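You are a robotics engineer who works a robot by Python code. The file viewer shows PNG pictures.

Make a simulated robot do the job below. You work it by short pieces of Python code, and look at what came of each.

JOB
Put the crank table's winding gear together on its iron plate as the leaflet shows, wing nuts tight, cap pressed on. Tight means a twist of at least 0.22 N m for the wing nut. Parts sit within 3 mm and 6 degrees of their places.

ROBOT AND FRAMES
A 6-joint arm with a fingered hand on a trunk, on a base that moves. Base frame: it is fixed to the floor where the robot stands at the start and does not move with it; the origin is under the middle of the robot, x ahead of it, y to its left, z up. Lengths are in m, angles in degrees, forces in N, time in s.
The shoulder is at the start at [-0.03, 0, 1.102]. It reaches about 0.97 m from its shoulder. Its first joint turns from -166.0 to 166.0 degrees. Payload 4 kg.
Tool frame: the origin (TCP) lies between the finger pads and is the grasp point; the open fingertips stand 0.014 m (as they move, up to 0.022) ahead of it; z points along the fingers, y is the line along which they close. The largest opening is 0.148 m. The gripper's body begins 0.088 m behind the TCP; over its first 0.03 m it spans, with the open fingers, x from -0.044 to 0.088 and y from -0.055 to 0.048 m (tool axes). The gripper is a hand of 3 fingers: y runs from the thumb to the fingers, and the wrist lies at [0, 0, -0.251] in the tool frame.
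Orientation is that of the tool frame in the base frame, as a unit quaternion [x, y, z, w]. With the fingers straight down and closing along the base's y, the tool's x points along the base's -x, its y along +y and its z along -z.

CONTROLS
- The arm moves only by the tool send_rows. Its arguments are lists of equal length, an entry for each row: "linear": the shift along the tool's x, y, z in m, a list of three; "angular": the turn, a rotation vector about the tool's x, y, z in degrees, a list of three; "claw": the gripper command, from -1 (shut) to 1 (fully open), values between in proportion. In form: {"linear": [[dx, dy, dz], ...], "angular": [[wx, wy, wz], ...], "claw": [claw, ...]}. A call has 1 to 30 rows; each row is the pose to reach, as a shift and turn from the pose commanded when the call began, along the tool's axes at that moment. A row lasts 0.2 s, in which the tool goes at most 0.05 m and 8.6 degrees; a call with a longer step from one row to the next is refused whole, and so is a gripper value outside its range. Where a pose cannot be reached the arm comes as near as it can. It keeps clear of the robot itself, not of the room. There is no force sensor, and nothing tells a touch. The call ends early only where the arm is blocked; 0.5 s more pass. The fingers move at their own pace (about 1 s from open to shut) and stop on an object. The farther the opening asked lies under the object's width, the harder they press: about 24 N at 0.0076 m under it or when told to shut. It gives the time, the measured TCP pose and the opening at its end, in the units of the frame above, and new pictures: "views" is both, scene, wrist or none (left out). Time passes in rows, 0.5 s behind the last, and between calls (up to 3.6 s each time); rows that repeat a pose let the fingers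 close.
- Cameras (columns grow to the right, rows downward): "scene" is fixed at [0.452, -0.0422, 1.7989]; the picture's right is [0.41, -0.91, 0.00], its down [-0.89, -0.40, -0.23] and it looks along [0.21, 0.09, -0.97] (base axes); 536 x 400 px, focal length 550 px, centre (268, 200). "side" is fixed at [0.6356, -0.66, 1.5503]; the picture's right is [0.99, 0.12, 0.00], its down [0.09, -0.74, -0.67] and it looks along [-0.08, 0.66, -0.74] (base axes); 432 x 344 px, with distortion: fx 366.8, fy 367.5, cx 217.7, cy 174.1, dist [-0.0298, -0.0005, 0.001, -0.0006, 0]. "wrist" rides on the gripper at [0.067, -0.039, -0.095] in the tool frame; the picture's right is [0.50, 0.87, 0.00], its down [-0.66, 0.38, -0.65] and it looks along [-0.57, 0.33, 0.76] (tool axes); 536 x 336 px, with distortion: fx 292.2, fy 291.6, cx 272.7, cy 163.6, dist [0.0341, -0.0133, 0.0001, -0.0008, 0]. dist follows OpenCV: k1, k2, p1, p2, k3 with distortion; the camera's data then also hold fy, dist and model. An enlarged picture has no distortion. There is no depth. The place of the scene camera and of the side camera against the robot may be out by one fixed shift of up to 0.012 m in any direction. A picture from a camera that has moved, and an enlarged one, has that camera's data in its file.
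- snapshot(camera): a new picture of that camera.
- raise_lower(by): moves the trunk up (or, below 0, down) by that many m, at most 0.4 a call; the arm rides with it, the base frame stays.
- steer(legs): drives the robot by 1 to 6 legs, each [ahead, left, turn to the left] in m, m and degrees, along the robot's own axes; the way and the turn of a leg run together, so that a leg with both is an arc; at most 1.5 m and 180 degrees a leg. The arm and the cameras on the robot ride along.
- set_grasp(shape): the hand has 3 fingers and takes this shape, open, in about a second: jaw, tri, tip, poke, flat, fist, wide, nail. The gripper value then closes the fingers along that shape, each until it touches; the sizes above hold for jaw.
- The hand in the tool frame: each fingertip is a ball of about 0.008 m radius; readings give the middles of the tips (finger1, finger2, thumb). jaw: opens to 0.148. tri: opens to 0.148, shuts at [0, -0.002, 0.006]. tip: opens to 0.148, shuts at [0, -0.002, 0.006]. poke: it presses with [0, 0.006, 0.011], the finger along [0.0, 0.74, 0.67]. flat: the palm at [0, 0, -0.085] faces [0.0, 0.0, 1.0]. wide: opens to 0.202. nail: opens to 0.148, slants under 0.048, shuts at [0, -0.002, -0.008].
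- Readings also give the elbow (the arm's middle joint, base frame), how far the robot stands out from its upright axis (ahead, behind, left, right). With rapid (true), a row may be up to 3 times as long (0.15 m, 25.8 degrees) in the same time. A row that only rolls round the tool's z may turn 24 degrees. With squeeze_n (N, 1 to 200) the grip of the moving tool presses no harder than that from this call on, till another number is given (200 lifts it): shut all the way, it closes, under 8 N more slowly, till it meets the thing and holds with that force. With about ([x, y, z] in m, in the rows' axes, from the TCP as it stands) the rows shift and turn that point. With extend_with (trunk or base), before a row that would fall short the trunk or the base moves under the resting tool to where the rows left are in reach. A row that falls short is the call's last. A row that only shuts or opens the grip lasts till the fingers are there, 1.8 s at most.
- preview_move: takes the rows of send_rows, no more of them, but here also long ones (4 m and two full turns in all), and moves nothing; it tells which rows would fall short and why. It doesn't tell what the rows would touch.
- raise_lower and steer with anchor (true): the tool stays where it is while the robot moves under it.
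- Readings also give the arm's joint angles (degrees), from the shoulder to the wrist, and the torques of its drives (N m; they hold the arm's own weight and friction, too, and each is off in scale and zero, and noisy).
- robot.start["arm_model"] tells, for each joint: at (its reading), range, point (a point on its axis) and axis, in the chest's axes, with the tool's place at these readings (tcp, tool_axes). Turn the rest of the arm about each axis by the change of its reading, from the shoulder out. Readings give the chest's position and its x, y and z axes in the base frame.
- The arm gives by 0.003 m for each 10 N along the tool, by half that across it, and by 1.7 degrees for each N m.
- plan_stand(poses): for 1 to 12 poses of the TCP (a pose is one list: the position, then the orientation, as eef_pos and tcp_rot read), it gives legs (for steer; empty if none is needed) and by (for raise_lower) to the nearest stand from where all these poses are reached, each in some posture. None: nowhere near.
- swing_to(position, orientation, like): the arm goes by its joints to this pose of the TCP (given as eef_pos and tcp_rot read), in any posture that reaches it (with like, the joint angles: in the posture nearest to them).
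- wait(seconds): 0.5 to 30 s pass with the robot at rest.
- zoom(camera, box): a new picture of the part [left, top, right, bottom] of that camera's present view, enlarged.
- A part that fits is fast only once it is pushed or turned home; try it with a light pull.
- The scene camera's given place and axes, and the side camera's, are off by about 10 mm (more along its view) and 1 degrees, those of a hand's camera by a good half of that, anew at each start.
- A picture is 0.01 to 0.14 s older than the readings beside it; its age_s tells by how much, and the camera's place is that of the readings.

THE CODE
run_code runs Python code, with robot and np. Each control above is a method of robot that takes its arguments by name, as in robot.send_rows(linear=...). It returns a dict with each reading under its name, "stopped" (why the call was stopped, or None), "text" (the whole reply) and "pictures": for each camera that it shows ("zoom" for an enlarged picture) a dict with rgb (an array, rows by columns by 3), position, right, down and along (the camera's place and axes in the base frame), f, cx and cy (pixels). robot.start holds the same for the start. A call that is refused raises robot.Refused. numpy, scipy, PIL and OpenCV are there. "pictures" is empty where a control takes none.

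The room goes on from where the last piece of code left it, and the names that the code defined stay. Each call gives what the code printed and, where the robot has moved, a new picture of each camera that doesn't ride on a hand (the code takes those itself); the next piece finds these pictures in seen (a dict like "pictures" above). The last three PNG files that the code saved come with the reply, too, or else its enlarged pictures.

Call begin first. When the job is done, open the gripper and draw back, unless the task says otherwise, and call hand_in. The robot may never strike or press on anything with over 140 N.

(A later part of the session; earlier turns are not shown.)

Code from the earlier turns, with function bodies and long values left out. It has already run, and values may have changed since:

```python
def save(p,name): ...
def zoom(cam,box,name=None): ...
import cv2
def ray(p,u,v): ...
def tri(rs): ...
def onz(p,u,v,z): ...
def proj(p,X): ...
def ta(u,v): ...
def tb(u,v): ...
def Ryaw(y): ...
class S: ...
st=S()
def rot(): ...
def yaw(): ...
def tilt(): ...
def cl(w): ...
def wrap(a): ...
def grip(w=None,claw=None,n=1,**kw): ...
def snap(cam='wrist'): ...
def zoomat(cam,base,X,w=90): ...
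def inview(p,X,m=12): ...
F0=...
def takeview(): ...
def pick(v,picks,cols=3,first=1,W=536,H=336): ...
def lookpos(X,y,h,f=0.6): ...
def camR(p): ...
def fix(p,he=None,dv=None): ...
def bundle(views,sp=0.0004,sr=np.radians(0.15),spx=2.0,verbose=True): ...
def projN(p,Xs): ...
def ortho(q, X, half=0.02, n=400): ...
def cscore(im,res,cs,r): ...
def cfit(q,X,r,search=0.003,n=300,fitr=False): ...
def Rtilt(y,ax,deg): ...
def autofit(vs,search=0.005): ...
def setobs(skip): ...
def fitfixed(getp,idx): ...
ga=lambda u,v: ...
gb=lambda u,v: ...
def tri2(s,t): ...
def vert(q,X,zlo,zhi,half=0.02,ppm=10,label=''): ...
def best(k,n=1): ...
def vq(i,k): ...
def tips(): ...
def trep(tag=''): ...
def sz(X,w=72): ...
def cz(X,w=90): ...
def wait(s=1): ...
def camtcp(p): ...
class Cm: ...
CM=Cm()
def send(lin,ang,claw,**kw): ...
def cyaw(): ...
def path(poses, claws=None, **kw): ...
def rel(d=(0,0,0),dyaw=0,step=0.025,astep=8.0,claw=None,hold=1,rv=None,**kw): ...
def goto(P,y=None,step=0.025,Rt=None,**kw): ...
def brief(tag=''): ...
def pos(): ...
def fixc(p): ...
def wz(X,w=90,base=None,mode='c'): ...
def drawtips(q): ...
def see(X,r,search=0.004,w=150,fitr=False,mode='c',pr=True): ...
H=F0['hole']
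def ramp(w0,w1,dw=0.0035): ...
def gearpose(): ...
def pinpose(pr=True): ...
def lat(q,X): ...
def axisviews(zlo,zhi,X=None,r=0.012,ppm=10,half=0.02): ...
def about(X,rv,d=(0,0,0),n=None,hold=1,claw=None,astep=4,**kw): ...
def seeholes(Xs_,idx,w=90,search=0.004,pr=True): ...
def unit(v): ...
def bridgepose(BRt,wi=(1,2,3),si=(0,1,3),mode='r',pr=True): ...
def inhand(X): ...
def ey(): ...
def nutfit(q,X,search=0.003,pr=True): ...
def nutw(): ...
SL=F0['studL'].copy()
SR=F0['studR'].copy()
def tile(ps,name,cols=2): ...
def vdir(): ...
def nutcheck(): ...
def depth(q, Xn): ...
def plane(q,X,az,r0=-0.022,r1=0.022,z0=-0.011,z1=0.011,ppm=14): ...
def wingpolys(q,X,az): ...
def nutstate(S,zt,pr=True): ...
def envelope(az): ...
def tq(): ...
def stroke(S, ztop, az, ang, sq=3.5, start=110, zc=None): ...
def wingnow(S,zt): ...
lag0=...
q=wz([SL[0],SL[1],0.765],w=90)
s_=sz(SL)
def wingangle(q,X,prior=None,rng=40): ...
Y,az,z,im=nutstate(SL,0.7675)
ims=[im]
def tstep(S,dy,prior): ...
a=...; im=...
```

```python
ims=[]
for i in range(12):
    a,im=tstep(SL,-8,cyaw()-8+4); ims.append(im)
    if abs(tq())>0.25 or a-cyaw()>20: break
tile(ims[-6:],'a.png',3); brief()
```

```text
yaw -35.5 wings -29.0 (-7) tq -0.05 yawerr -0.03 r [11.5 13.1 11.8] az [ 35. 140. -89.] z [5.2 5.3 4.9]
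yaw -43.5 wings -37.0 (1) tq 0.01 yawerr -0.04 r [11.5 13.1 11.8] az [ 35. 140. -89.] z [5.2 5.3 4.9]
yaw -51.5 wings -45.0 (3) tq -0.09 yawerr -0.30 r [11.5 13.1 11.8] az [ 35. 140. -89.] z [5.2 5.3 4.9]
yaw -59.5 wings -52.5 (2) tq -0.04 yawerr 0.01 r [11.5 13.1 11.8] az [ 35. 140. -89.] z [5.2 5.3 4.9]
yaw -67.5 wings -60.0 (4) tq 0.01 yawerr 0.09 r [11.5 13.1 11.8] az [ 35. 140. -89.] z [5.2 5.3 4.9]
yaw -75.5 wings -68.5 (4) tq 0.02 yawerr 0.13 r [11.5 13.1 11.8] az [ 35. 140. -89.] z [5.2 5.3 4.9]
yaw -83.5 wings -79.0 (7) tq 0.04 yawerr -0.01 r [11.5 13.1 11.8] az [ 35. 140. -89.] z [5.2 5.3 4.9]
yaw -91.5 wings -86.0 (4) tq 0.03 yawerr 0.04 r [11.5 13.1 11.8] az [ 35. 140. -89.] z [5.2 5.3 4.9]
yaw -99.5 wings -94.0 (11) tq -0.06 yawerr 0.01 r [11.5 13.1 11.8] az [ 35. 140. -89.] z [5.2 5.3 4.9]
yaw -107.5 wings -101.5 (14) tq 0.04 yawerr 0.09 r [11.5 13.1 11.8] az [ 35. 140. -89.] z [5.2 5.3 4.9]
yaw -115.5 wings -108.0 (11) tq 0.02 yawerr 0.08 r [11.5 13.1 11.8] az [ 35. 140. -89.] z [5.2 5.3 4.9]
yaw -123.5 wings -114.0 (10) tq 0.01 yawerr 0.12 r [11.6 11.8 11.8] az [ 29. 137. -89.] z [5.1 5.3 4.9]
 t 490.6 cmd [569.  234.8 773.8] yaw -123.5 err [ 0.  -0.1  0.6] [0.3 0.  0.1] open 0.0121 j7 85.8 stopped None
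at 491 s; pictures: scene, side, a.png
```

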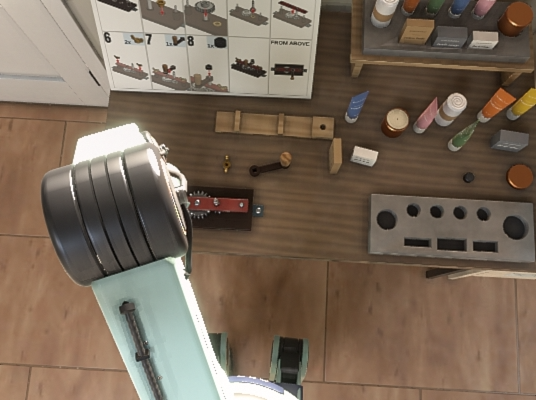

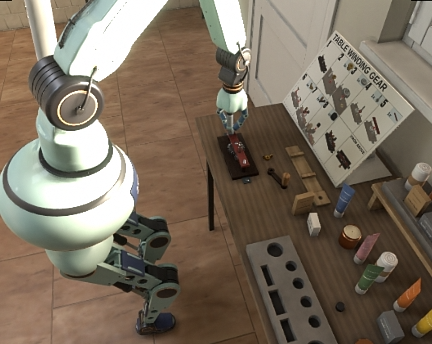

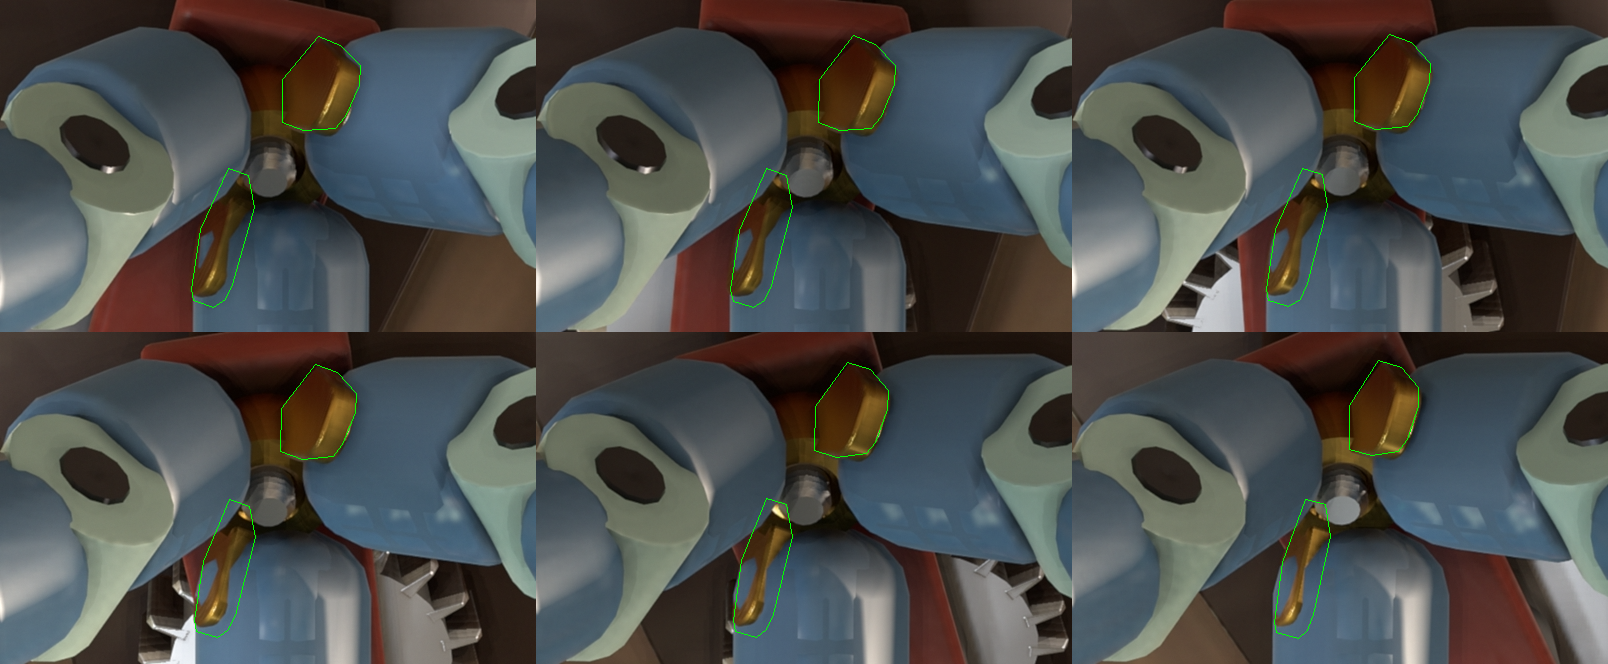

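```python
ims=[]
for i in range(9):
    a,im=tstep(SL,-6,a-3); ims.append(im)
    if abs(tq())>0.36 or a-cyaw()>35: break
tile(ims,'a.png',3); brief()
```

```text
yaw -129.5 wings -119.5 (7) tq 0.08 yawerr 0.07 r [11.9 11.8 11.8] az [ 33. 137. -89.] z [4.6 5.3 4.9]
yaw -135.5 wings -124.0 (8) tq 0.08 yawerr 0.02 r [12.3 13.  11.8] az [ 31. 136. -89.] z [5.1 5.3 4.9]
yaw -141.5 wings -128.5 (8) tq 0.14 yawerr 0.04 r [12.1 13.  11.8] az [ 36. 136. -89.] z [4.4 5.3 4.9]
yaw -147.5 wings -136.5 (4) tq 0.06 yawerr 0.02 r [12.1 13.  11.8] az [ 36. 136. -89.] z [4.4 5.3 4.9]
yaw -153.5 wings -134.0 (3) tq 0.06 yawerr 0.21 r [11.4 13.  11.8] az [ 31. 136. -89.] z [4.7 5.3 4.9]
yaw -159.5 wings -135.5 (4) tq 0.17 yawerr 0.01 r [11.7 12.8 11.8] az [ 33. 129. -89.] z [5.  5.2 4.9]
yaw -165.5 wings -143.0 (2) tq 0.1 yawerr 0.32 r [11.7 12.8 11.8] az [ 33. 129. -89.] z [5.  5.2 4.9]
yaw -171.5 wings -144.0 (4) tq 0.07 yawerr 0.10 r [12.2 13.9 11.8] az [ 37. 127. -89.] z [4.9 5.5 4.9]
yaw -177.5 wings -145.0 (7) tq 0.12 yawerr 0.14 r [10.8 12.6 11.8] az [ 40. 124. -89.] z [4.2 4.2 4.9]
 t 497.7 cmd [569.  234.8 773.8] yaw -177.5 err [ 0.6 -1.4  1. ] [ 0.3 -0.2  0.1] open 0.0117 j7 140.1 stopped None
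at 498 s; pictures: scene, side, a.png
```

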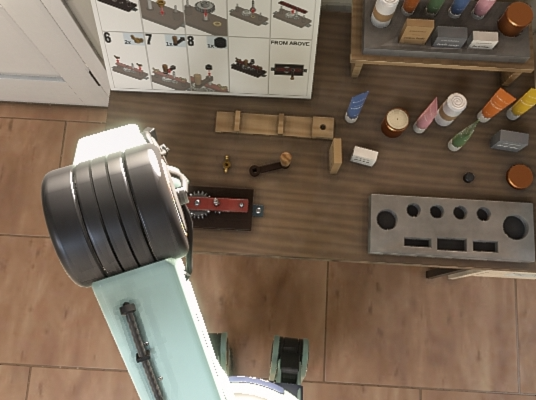

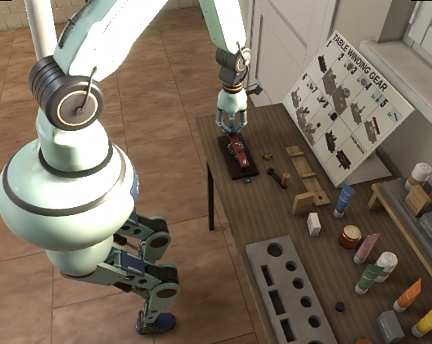

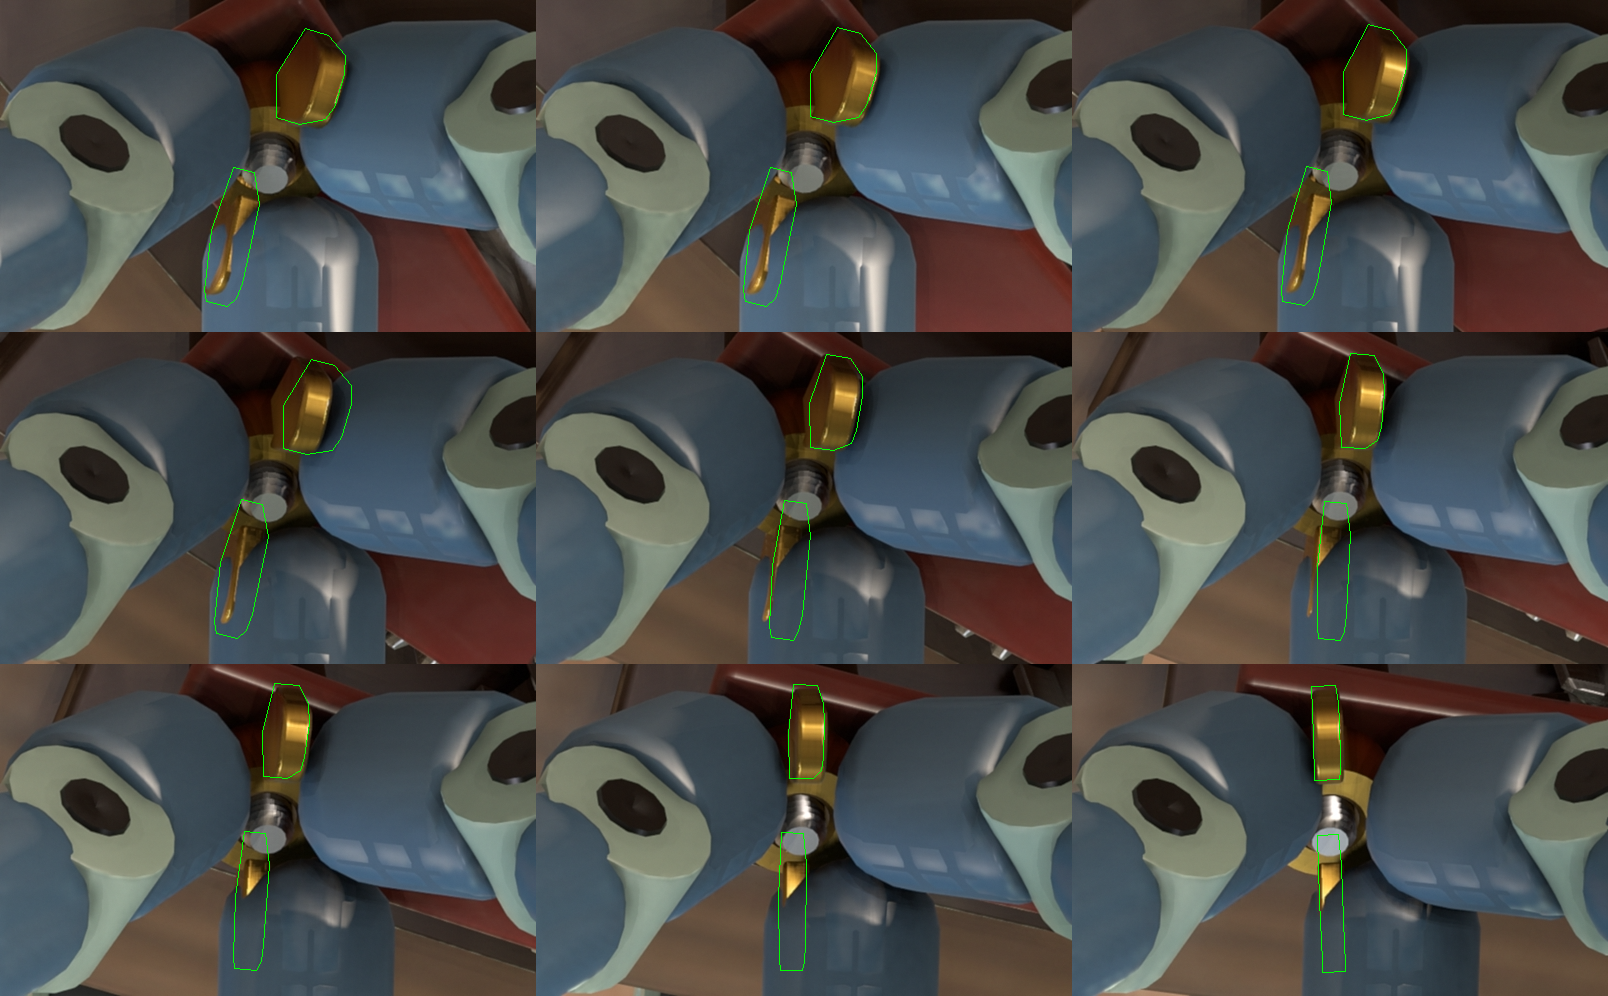

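```python
T=[tq()]
rel(dyaw=27,astep=4); print(tq()); trep()
ramp(0.009,0.044); wait(0.7); trep()
Y,az,z,im=nutstate(SL,0.7672)
rel([0,0,0.025],step=0.008)
ramp(0.044,0.020); wait(1); trep(); brief()
e2=envelope(cyaw()+150); e3=envelope(cyaw()+30)
tile([im,e2,e3],'a.png',3)
```

```text
0.0
 open 0.0103 r [ 9.3 10.4  8. ] az [ 42. 137. -89.] z [3.3 3.1 3.5]
 open 0.0439 r [30.4 30.4 29.8] az [ 30. 150. -90.] z [6.2 6.8 6.5]
nut [568.8 234.5 767.2] sc 1.10 wings 36.0 (32) hub top 767.15 0.9
 open 0.0203 r [17.9 17.2 17.9] az [ 31. 150. -91.] z [5.7 6.4 5.9]
 t 508.0 cmd [569.  234.8 798.8] yaw -150.5 err [-0.9 -0.9 -0.1] [-0.2 -0.3 -0.4] open 0.0203 j7 113.6 stopped None
at 508 s; pictures: scene, side, a.png
```

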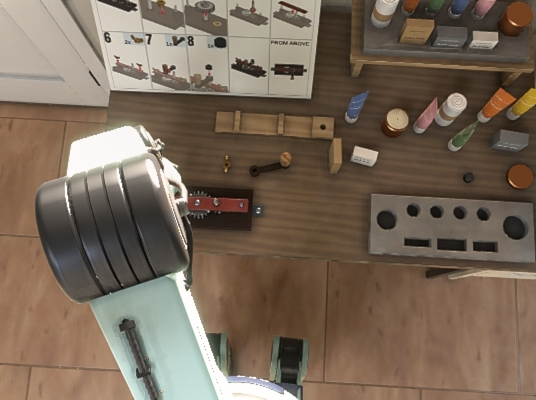

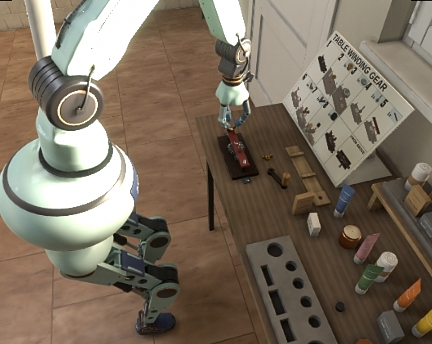

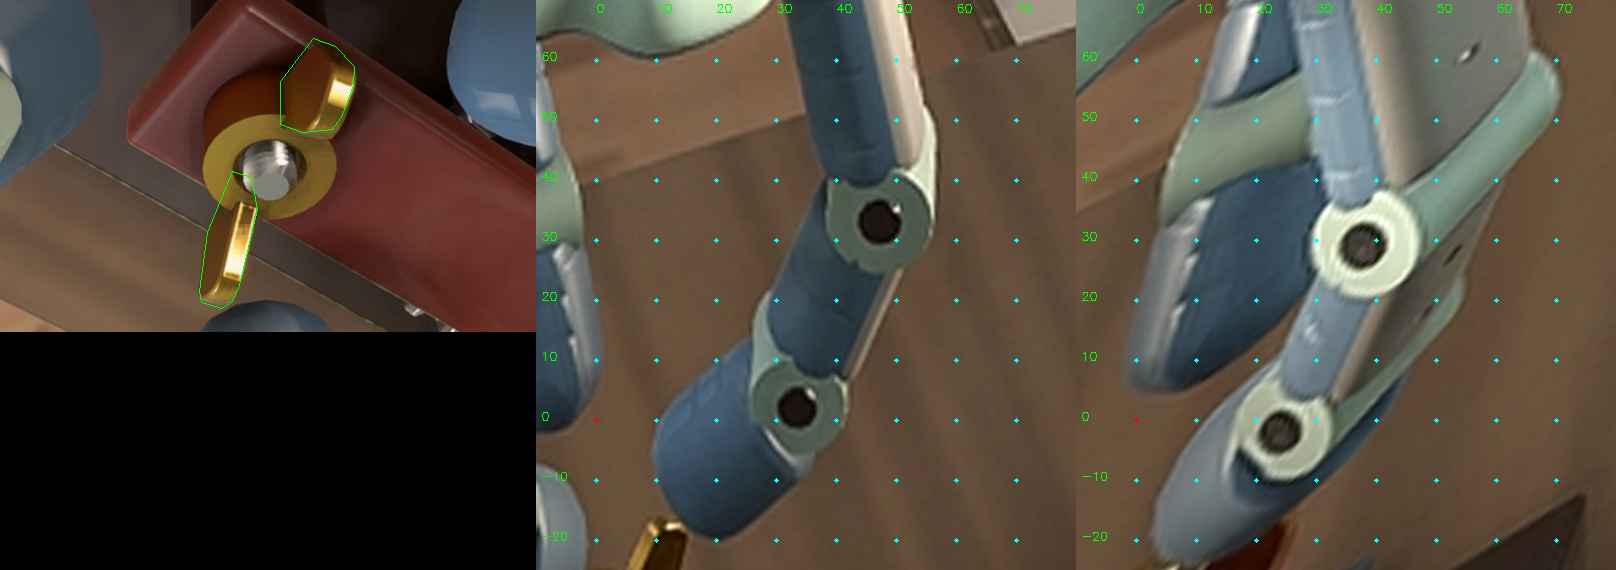

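```python
def couple_pose(S,y,z,r=0.0178):
    a=np.radians(y+90); return np.array([S[0]-r/2*np.cos(a),S[1]-r/2*np.sin(a),z])
y=az+52
rel(dyaw=(y-cyaw())%360/2,astep=12,hold=0); goto(couple_pose(SL,y,0.799),y,astep=12); brief()
Y,az,z,im=nutstate(SL,0.7672); SLc=Y.copy()
goto(couple_pose(SLc,y,0.774),y,step=0.005); brief(); trep()
def cstep(S,dy,prior,n=1):
    if dy: about(S,[0,0,dy],astep=2)
    T=[tq()]; X=np.array([S[0],S[1],0.7672]);q=wz(X,w=150);Y,sc,o,_=cfit(q,X,0.0041,0.003);a,s,im=wingangle(q,Y,prior,14)
    for i in range(n-1): T.append(wait(0.5)['joint torques'][6])
    t=tips()*1e3; e=(pos()-CM.P)*1e3
    print('yaw %.1f wings %.1f (%.0f)'%(cyaw(),a,s),'tq',T,'yawerr %.2f'%(rot()*CM.R.inv()).as_rotvec(degrees=True)[2],'f1',t[0].round(1),'f2',t[1].round(1),'th',t[2].round(1),'open',st.r['opening'])
    return a,im
a,im=cstep(SLc,0,az,4); ims=[im]
a,im=cstep(SLc,-24,a); ims.append(im)
for i in range(4):
    a,im=cstep(SLc,-8,a-3,3); ims.append(im)
tile(ims,'a.png',3)
```

```text
t 512.8 cmd [577.8 234.5 799. ] yaw 88.0 err [-1.3 -1.8 -1.4] [-0.   0.   0.2] open 0.0203 j7 -128.1 stopped None
nut [569.3 236.  767.2] sc 0.88 wings 48.0 (-18) hub top 767.09 0.7
 t 514.4 cmd [578.2 235.7 774. ] yaw 88.0 err [-1.4 -0.9 -1. ] [0.1 0.1 0.1] open 0.0203 j7 -127.0 stopped None
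 open 0.0203 r [17.9 17.2 17.9] az [ 31. 150. -91.] z [5.7 6.4 5.9]
yaw 88.0 wings 36.5 (21) tq [0.04, -0.04, 0.02, -0.05] yawerr 0.06 f1 [15.3  9.2  5.7] f2 [-14.8   8.7   6.4] th [ -0.4 -17.9   5.9] open 0.0203
yaw 64.0 wings 36.5 (20) tq [-0.07] yawerr -0.15 f1 [16.1  7.4  6.2] f2 [-15.4   9.9   5.8] th [ -0.4 -17.9   5.9] open 0.0203
yaw 56.0 wings 35.5 (17) tq [0.09, 0.12, 0.14] yawerr 0.05 f1 [15.4  7.9  6.6] f2 [-15.8   9.1   5.6] th [ -0.4 -17.9   5.9] open 0.0204
yaw 48.0 wings 23.0 (1) tq [0.22, 0.17, 0.16] yawerr 0.16 f1 [15.2  9.2  6.2] f2 [-15.8   9.1   5.6] th [ -0.4 -17.9   5.9] open 0.019
yaw 40.0 wings 36.0 (-10) tq [0.17, 0.11, 0.21] yawerr 0.13 f1 [15.3  8.8  6.2] f2 [-15.8   9.1   5.6] th [ -0.4 -17.9   5.9] open 0.0201
yaw 32.0 wings 49.0 (-6) tq [0.2, 0.18, 0.25] yawerr 0.41 f1 [16.   9.1  6.2] f2 [-15.8   9.1   5.6] th [ -0.4 -17.9   5.9] open 0.0202
at 529 s; pictures: scene, side, a.png
```

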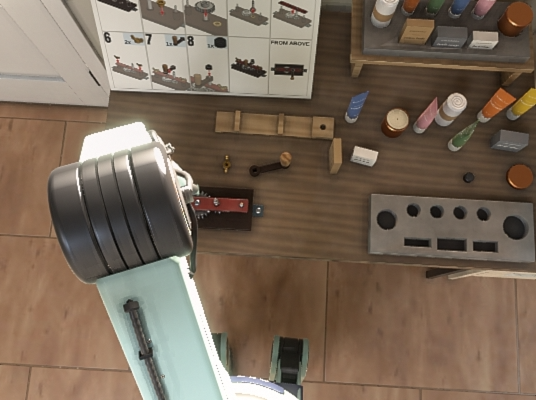

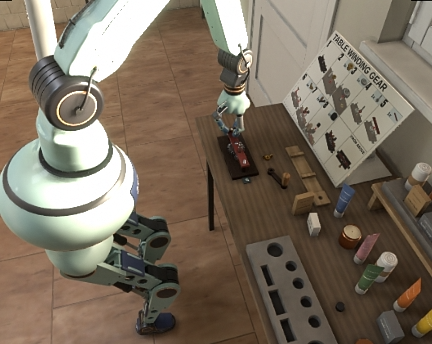

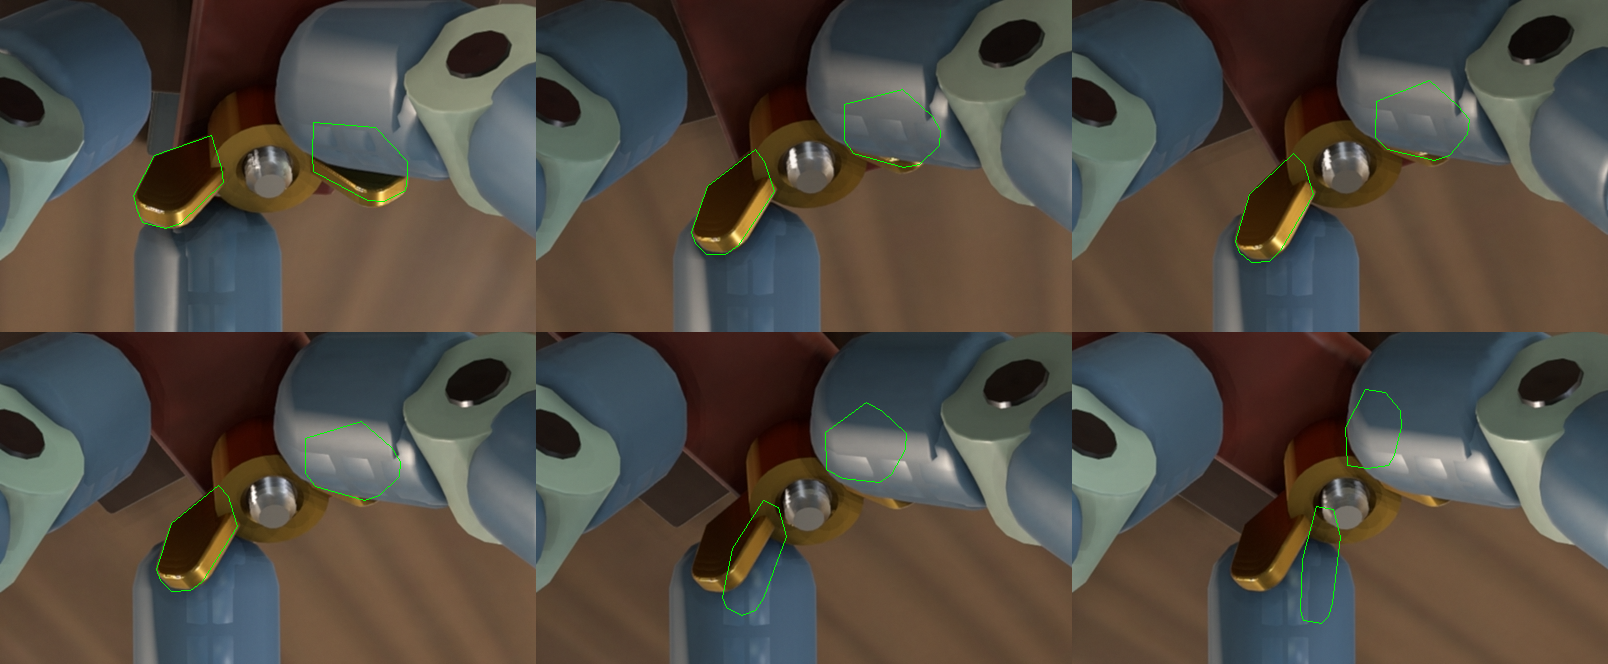

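```python
def cstep(S,dy,n=6,lead=24):
    if dy: about(S,[0,0,dy],astep=2)
    T=[tq()]; X=np.array([S[0],S[1],0.7672]);q=wz(X,w=150);Y,sc,o,_=cfit(q,X,0.0041,0.003);a,s,im=wingangle(q,Y,cyaw()-lead,6)
    for i in range(n-1): T.append(wait(0.5)['joint torques'][6])
    t=tips()*1e3
    print('yaw %.1f wings %.1f (%.0f)'%(cyaw(),a,s),'tq %.3f'%np.mean(T),'yawerr %.2f'%(rot()*CM.R.inv()).as_rotvec(degrees=True)[2],'f1',t[0].round(1),'f2',t[1].round(1),'open',st.r['opening'])
    return np.mean(T),im
ims=[]
for i in range(7):
    T,im=cstep(SLc,-8); ims.append(im)
    t=tips()
    if T>0.34 or abs(t[0,1]-0.009)>0.005 or abs(t[1,1]-0.009)>0.005: break
tile(ims,'a.png',3)
```

```text
yaw 24.0 wings 9.0 (-24) tq 0.233 yawerr 0.37 f1 [16.   9.1  6.2] f2 [-15.8   9.1   5.6] open 0.0194
yaw 16.0 wings 1.0 (-25) tq 0.232 yawerr 0.44 f1 [16.   9.1  6.2] f2 [-15.8   9.1   5.6] open 0.0198
yaw 8.0 wings -7.0 (-23) tq 0.297 yawerr 0.26 f1 [16.   9.1  6.2] f2 [-16.6   9.7   6.6] open 0.0199
yaw 0.0 wings -15.0 (-21) tq 0.328 yawerr 0.57 f1 [16.2  9.1  6.6] f2 [-16.6   9.7   6.6] open 0.0197
yaw -8.0 wings -23.0 (-18) tq 0.303 yawerr 0.43 f1 [16.   8.7  5.7] f2 [-16.6   9.7   6.6] open 0.0199
yaw -16.0 wings -31.0 (-11) tq 0.350 yawerr 0.37 f1 [16.   8.7  5.7] f2 [-16.6   9.7   6.6] open 0.0202
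at 551 s; pictures: scene, side, a.png
```

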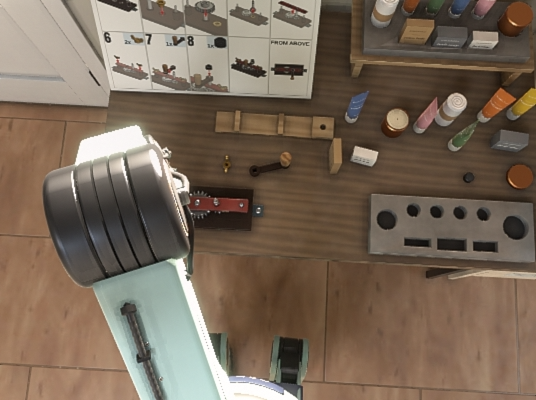

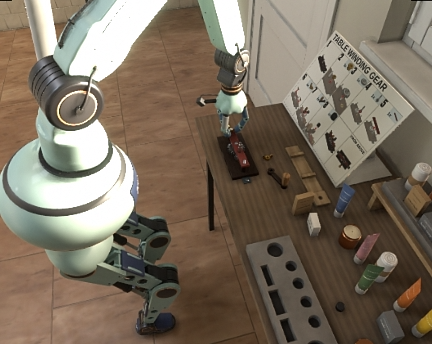

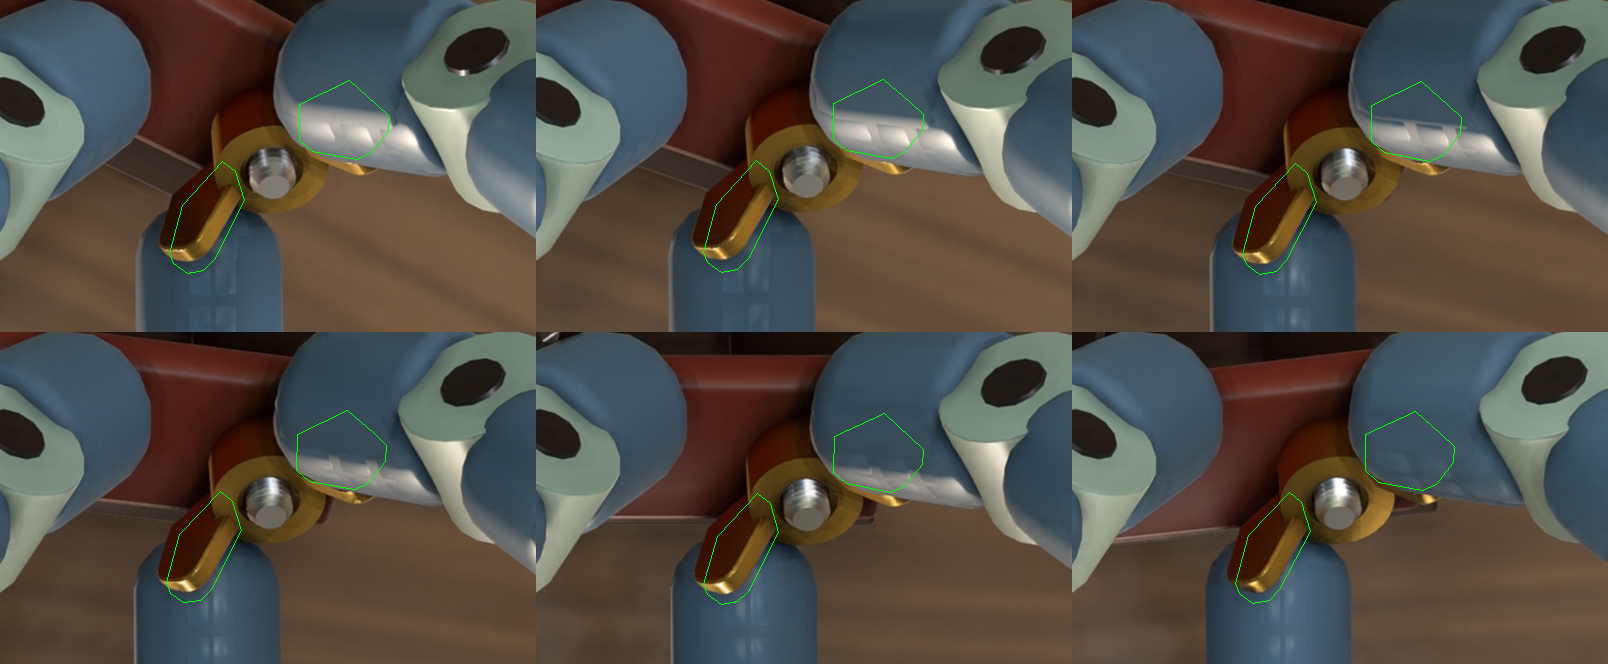

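```python
T,im=cstep(SLc,-8,n=10)
about(SLc,[0,0,28],astep=3); T0=[wait(0.5)['joint torques'][6] for i in range(8)]; print('zero',np.mean(T0))
rel([0,0,0.02],step=0.005); ramp(0.02,0.05); goto([SL[0],SL[1],0.79],-8.5); wait(0.5)
Y,azL,zL,im2=nutstate(SL,0.7670)
tile([im,im2,sz(SL)],'a.png',3)
```

```text
yaw -24.0 wings -39.0 (-13) tq 0.405 yawerr 0.46 f1 [16.   8.7  5.7] f2 [-16.6   9.7   6.6] open 0.02
zero -0.015000000000000003
nut [569.2 235.  767. ] sc 0.94 wings 136.0 (1) hub top 767.12 0.87
at 568 s; pictures: scene, side, a.png
```

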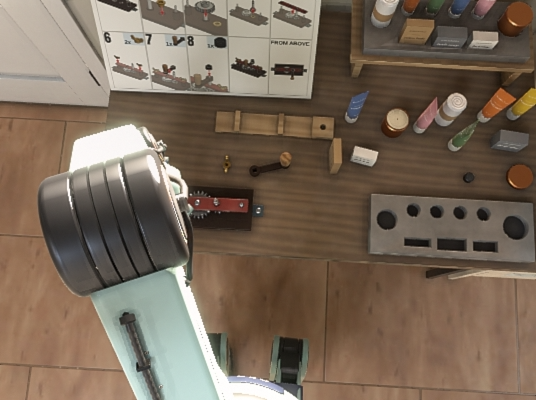

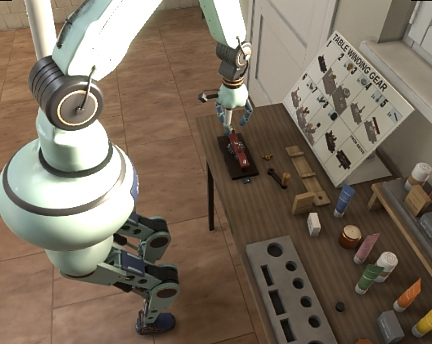

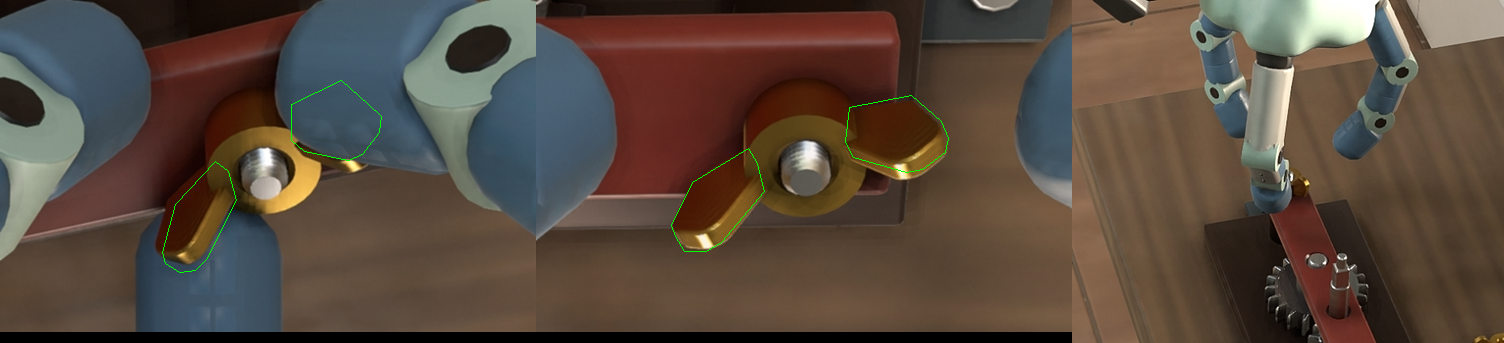

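```python
N2=F0['nut2'].copy()
rel([0,0,0.04]); ramp(0.05,0.038,dw=0.004)
goto([N2[0],N2[1],0.83],21.1); goto([N2[0],N2[1],0.75],21.1,step=0.015); brief(); trep()
Y,q,o=see(N2,0.0075,w=150); a,s,im=wingangle(q,Y,21,12); print(a,s)
P=Y+0.0010*ey()
goto([P[0],P[1],0.7240],a,step=0.005); brief()
Y,q,o=see(N2,0.0075,w=150); qlev=q; Ylev=Y.copy(); i_=drawtips(q)
grip(claw=-1,squeeze_n=3,n=1); wait(1); trep(); brief()
Y0,q0,o0=see(N2,0.0041,w=150)
rel([0,0,0.012],step=0.003); wait(0.5); trep()
Y1,q1,o1=see(Y0+[0,0,0.012],0.0041,w=150)
_,i1=nutfit(qlev,Ylev); Y1,i3=nutfit(wz(Y1,w=90),Y1)
tile([i_,q0,q1,ortho(qlev,Ylev+[0,0,0.0075],0.022,440),ortho(q1,Y1+[0,0,0.0075],0.022,440),sz(N2+[0,0,0.02])],'a.png',3)
```

```text
t 573.2 cmd [692.1 169.4 750. ] yaw 21.1 err [0.  0.3 0.2] [-0.   0.2 -0.1] open 0.0367 j7 -80.3 stopped None
 open 0.0367 r [27.2 27.5 27.5] az [ 31. 150. -91.] z [6.1 6.2 6.2]
seen [692.6 169.9 719.5] score 0.95 r 7.50 rel [  0.5   0.4 -30.5]
22.0 45.00559855362831
 t 574.6 cmd [692.2 170.8 724. ] yaw 22.0 err [-0.9 -1.3  0.1] [ 0.2 -0.2 -0.1] open 0.037 j7 -81.0 stopped None
seen [691.7 170.4 719.5] score 1.04 r 7.50 rel [-0.5 -0.4 -4.5]
 open 0.0112 r [10.8 13.4 15.2] az [ 31. 148. -89.] z [6.4 5.5 5.9]
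 t 577.1 cmd [692.2 170.8 724. ] yaw 22.0 err [-0.4 -1.4  0.1] [ 0.2 -0.2  0. ] open 0.0112 j7 -80.8 stopped None
seen [693.6 169.5 719.5] score 1.03 r 4.10 rel [ 1.4 -1.3 -4.5]
 open 0.0113 r [10.8 12.  15.2] az [ 31. 153. -89.] z [6.4 5.6 5.9]
seen [693.5 169.2 731.5] score 0.90 r 4.10 rel [ 1.3 -1.6 -4.5]
top [691.89 170.57 719.51] r 4.08 inner [ 0.1  -0.13 -1.  ] 0.82 bottom [ 1.05  0.74 -8.  ] 0.3 hub bottom [-0.1  -0.05 -9.  ] 0.43
top [693.51 169.21 731.51] r 4.08 inner [ 0.16 -0.28 -1.  ] 0.59 bottom [ 0.68  1.1  -8.  ] 0.33 hub bottom [-0.17  0.02 -9.  ] 0.28
at 579 s; pictures: scene, side, a.png
```

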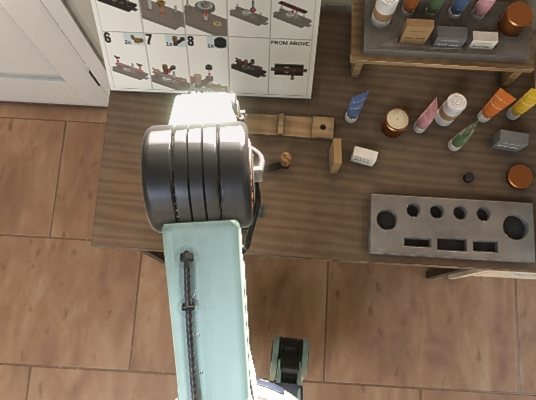

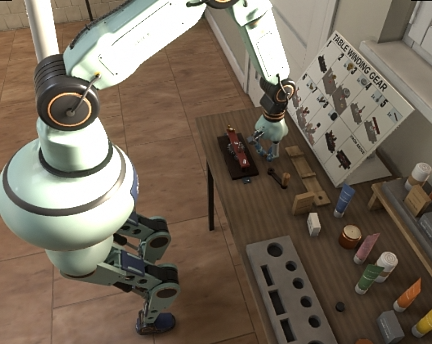

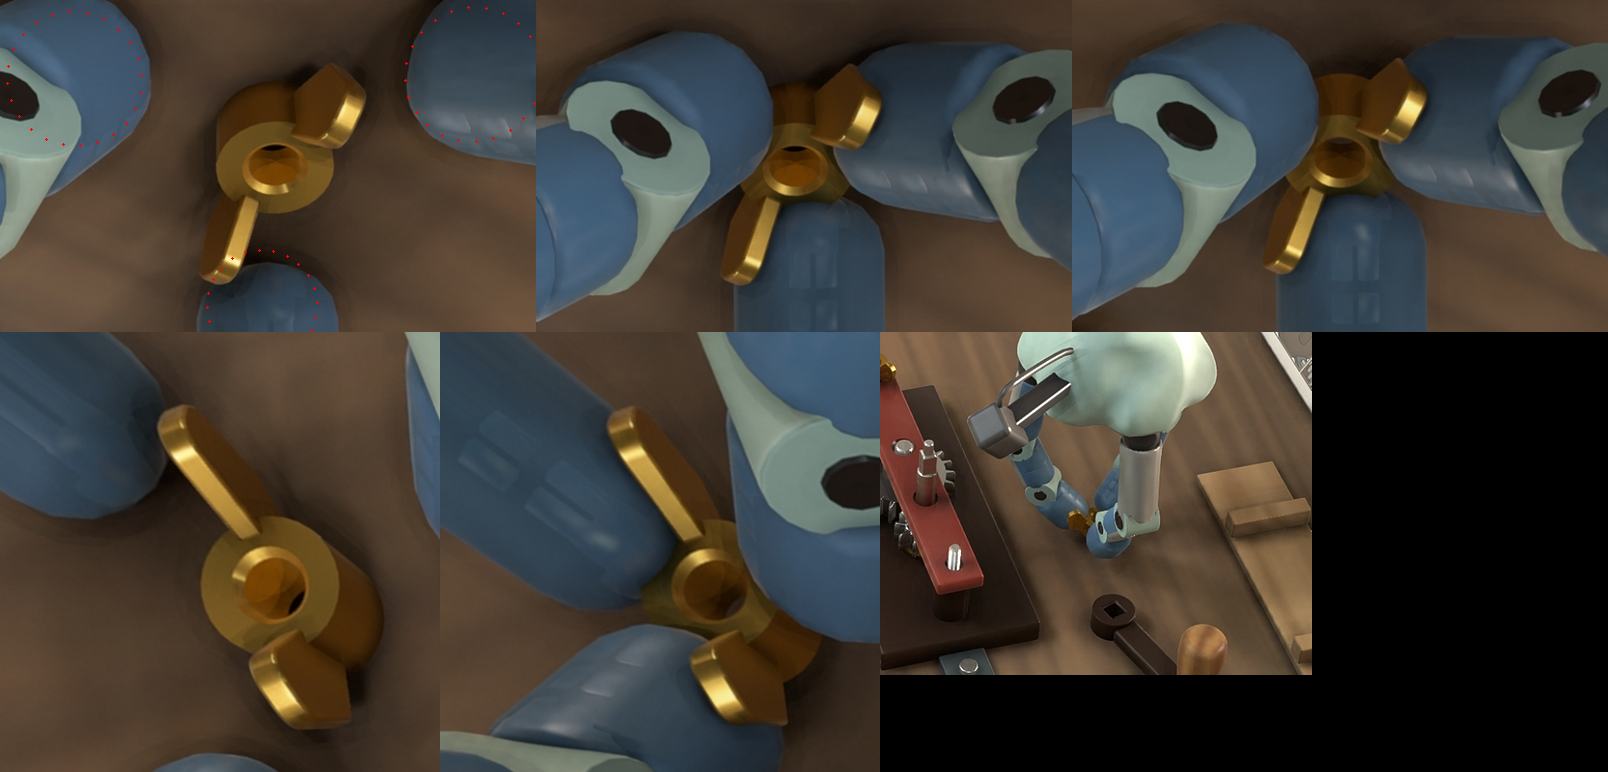

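```python
def fingerpts(P,y,w):
    f=(w-0.02)/0.024; K=np.array([(w*500+8,-6),(33+11*f,10+2*f),(47+7*f,41+2*f),(38,85)])/1e3
    L=np.concatenate([np.linspace(K[i],K[i+1],12) for i in range(3)]); out=[]
    for k in (30,150,270):
        a=np.radians(y+k); out.append(np.c_[P[0]+L[:,0]*np.cos(a),P[1]+L[:,0]*np.sin(a),P[2]+L[:,1]])
    return np.concatenate(out)
def clear(P,y,w):
    X=fingerpts(P,y,w); d=np.linalg.norm(X[:,:2]-H[:2],axis=1); c=[]
    for r,zt in ((0.005,0.791),(0.0025,0.798)):
        c.append(np.hypot(np.maximum(d-r,0),np.maximum(X[:,2]-zt,0)).min()-0.0105)
    return min(c)*1e3
for w in (0.01,0.02,0.044): print(w,[(y,round(clear([SR[0],SR[1],0.774],y,w))) for y in range(-30,75,6)])
print('couple',[(y,round(clear(couple_pose(SR,y,0.774),y,0.02))) for y in range(-180,180,8)])
nut_t=CM.R.inv().apply(Y1-CM.P)
rel([0,0,0.83-CM.P[2]],step=0.012)
about(nutw(),[-1.5,0,0])
d=SR-nutw(); about(nutw(),[0,0,53-cyaw()],d=[d[0],d[1],0],astep=6)
rel([0,0,0.800-nutw()[2]],step=0.007); brief(); trep()
base=snap(); q1=wz(nutw(),w=90,base=base); Yn,i3=nutfit(q1,nutw())
qs=wz(SR,w=90,base=base); Ys,sc,o,_=cfit(qs,SR,0.002,0.003); print('stud',Ys*1e3,sc,(Ys-Yn)*1e3)
tile([base,qs,o,i3[0],sz(SR+[0,0,0.02])],'a.png',3)
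```

```text
0.01 [(-30, 0), (-24, 2), (-18, 5), (-12, 8), (-6, 11), (0, 15), (6, 18), (12, 21), (18, 24), (24, 25), (30, 22), (36, 19), (42, 15), (48, 12), (54, 8), (60, 5), (66, 3), (72, 0)]
0.02 [(-30, -3), (-24, 0), (-18, 3), (-12, 7), (-6, 10), (0, 14), (6, 18), (12, 21), (18, 24), (24, 25), (30, 22), (36, 19), (42, 15), (48, 11), (54, 7), (60, 4), (66, 0), (72, -2)]
0.044 [(-30, -8), (-24, -4), (-18, 1), (-12, 6), (-6, 10), (0, 14), (6, 18), (12, 21), (18, 25), (24, 25), (30, 22), (36, 19), (42, 15), (48, 11), (54, 7), (60, 2), (66, -3), (72, -7)]
couple [(-180, 2), (-172, -4), (-164, -10), (-156, -10), (-148, -6), (-140, 0), (-132, 6), (-124, 12), (-116, 17), (-108, 21), (-100, 19), (-92, 15), (-84, 11), (-76, 7), (-68, 3), (-60, 0), (-52, -2), (-44, -1), (-36, 2), (-28, 6), (-20, 11), (-12, 15), (-4, 20), (4, 25), (12, 29), (20, 33), (28, 31), (36, 26), (44, 22), (52, 17), (60, 12), (68, 8), (76, 4), (84, 0), (92, -2), (100, -1), (108, 2), (116, 5), (124, 9), (132, 14), (140, 18), (148, 21), (156, 19), (164, 14), (172, 8)]
 t 585.2 cmd [619.7 101.5 804.5] yaw 53.0 err [-2.3 -1.1  0.2] [ 0.1  0.2 -0.4] open 0.0109 j7 -110.3 stopped None
 open 0.0109 r [10.8 13.8 15.2] az [ 31. 150. -89.] z [6.4 6.1 5.9]
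top [621.54 100.3  800.  ] r 4.12 inner [ 0.19  0.06 -1.  ] 0.8 bottom [-0.3  -0.24 -8.  ] 0.38 hub bottom [-0.05 -0.01 -9.  ] 0.28
stud [622.6892 101.4763 770.5676] 0.8228622797642776 [  1.1523   1.1785 -29.4324]
at 585 s; pictures: scene, side, a.png
```

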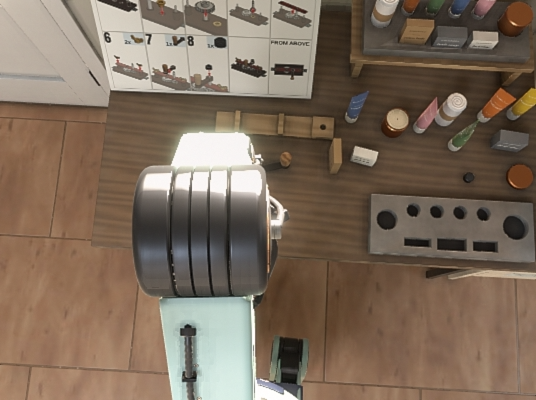

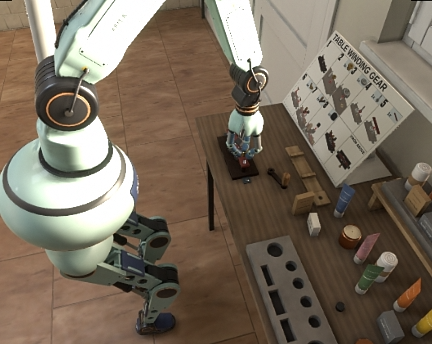

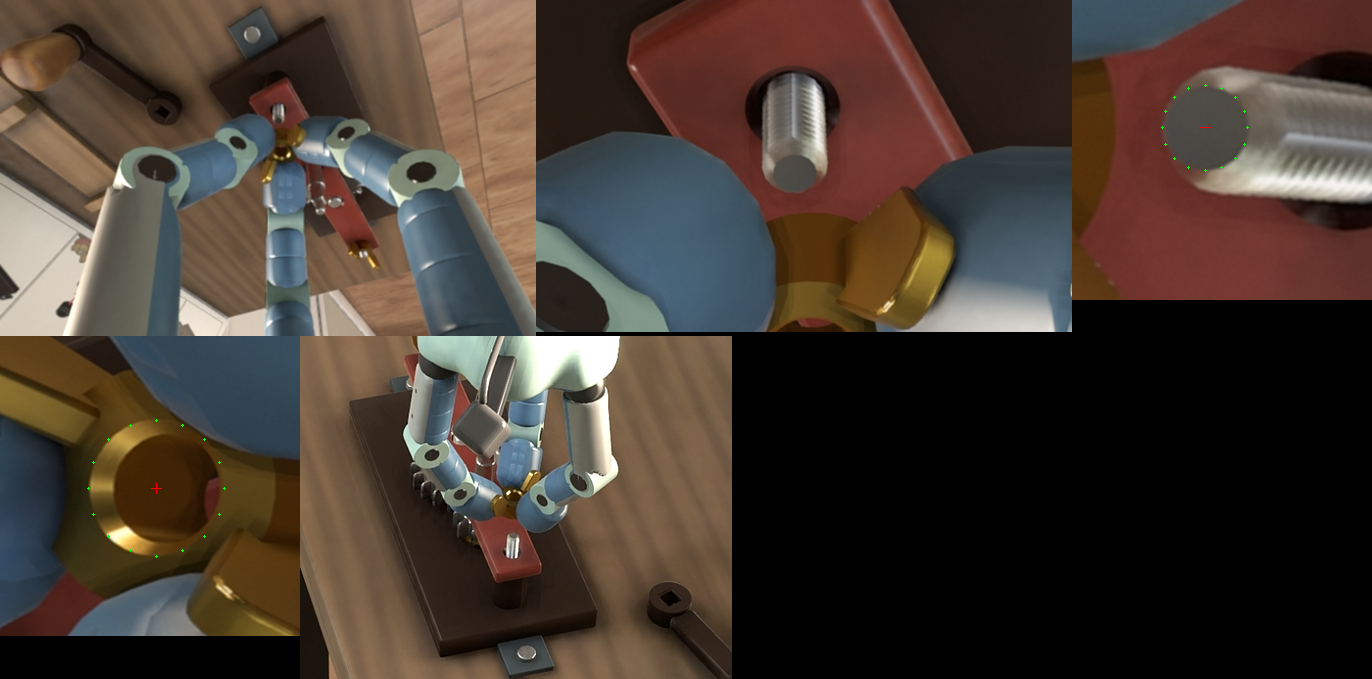

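```python
nut_t=CM.R.inv().apply(Yn-CM.P)
d=Ys-Yn; rel([d[0]*0.8,d[1]*0.8,0.787-nutw()[2]],step=0.004); brief()
base=snap(); q1=wz(nutw()-[0,0,0.008],w=90,base=base); Yn,i3=nutfit(q1,nutw())
Xc=np.array([SR[0],SR[1],0.7584]); qc=wz(Xc,w=90,base=base); Yc,sc,o,_=cfit(qc,Xc,0.0044,0.003); print(Yc*1e3,sc)
tile([q1,o,vert(qc,Yn,0.745,0.785),vert(sz(SR+[0,0,0.02]),SR,0.75,0.795)],'a.png',4)
```

```text
t 586.4 cmd [620.6 102.4 791.5] yaw 53.0 err [-0.1 -0.6 -0.5] [ 0.1  0.2 -0.4] open 0.0109 j7 -109.7 stopped None
top [622.41 101.35 787.  ] r 4.05 inner [-0.07  0.14 -1.  ] 0.86 bottom [-0.3  -0.34 -8.  ] 0.41 hub bottom [-0.01 -0.1  -9.  ] 0.28
[622.7737 102.0856 758.4   ] 0.6866302967879335
at 586 s; pictures: scene, side, a.png
```

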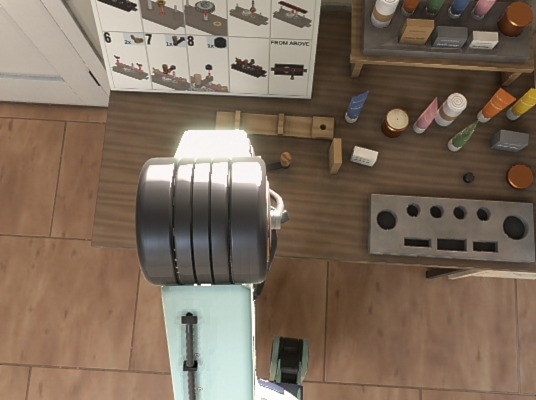

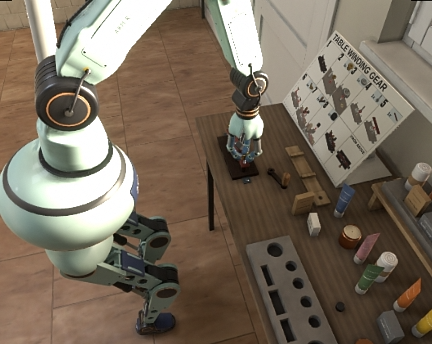

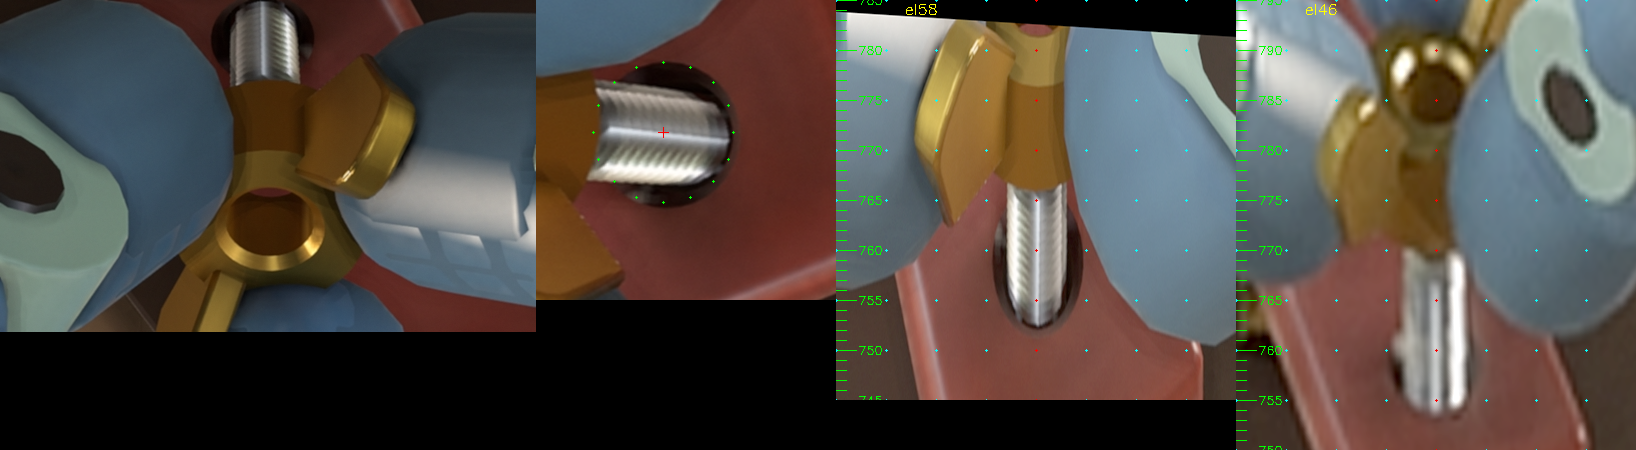

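```python
nut_t=CM.R.inv().apply(Yn-CM.P)
rel([0.0001,0.0004,-0.006],step=0.002); ims=[]
for dz in (0.003,0.003,0.003,0.0015):
    rel([0,0,-dz],step=0.00075); a,q=nutcheck(); ims.append(q)
    if a>0.001: break
z,o2,s1,s2=depth(q,nutw()+[0,0,0.0005]); print('hub top %.2f'%(z*1e3),s1,s2)
if z<0.772 and s2>1.0:
    AX=nutw().copy(); about(AX,[0,0,-62],astep=5,d=[0,0,-0.0003]); a,q=nutcheck(); ims.append(q)
    z,o2,s1,s2=depth(q,nutw()+[0,0,0.0005]); print('hub top %.2f'%(z*1e3),s1,s2); brief()
tile(ims,'a.png',3)
```

```text
nut z(cmd) 778.0 along -0.10 lat -0.07 sc 0.92 zerr -0.7 tq [-0.69, -17.06, 0.07, -3.18, -0.11, 0.01, -0.04] tipz [6.4 6.1 5.9]
nut z(cmd) 775.0 along -0.13 lat -0.07 sc 1.02 zerr -0.4 tq [-0.13, -17.4, 0.09, -2.94, -0.05, -0.02, -0.02] tipz [6.4 6.1 5.9]
nut z(cmd) 772.0 along -0.45 lat 0.03 sc 1.02 zerr -0.6 tq [-0.53, -18.05, 0.03, -2.61, -0.08, -0.26, -0.06] tipz [6.4 6.3 5.9]
nut z(cmd) 770.5 along 0.33 lat 0.01 sc 1.03 zerr -0.5 tq [-0.95, -16.93, 0.09, -2.6, -0.04, -0.1, 0.02] tipz [6.4 6.3 5.9]
hub top 771.53 0.9760690236083509 1.5723407058690881
nut z(cmd) 770.2 along 0.51 lat -0.02 sc 0.95 zerr 0.9 tq [-0.95, -17.47, 0.23, -2.46, 0.13, -0.08, 0.02] tipz [7.3 6.2 5.9]
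hub top 771.29 0.9244857521192765 1.6432305734058978
 t 594.4 cmd [622.6 103.9 774.7] yaw -9.0 err [-1.2 -2.   0.9] [-0.3 -0.1  0.2] open 0.01 j7 -49.7 stopped None
at 594 s; pictures: scene, side, a.png
```

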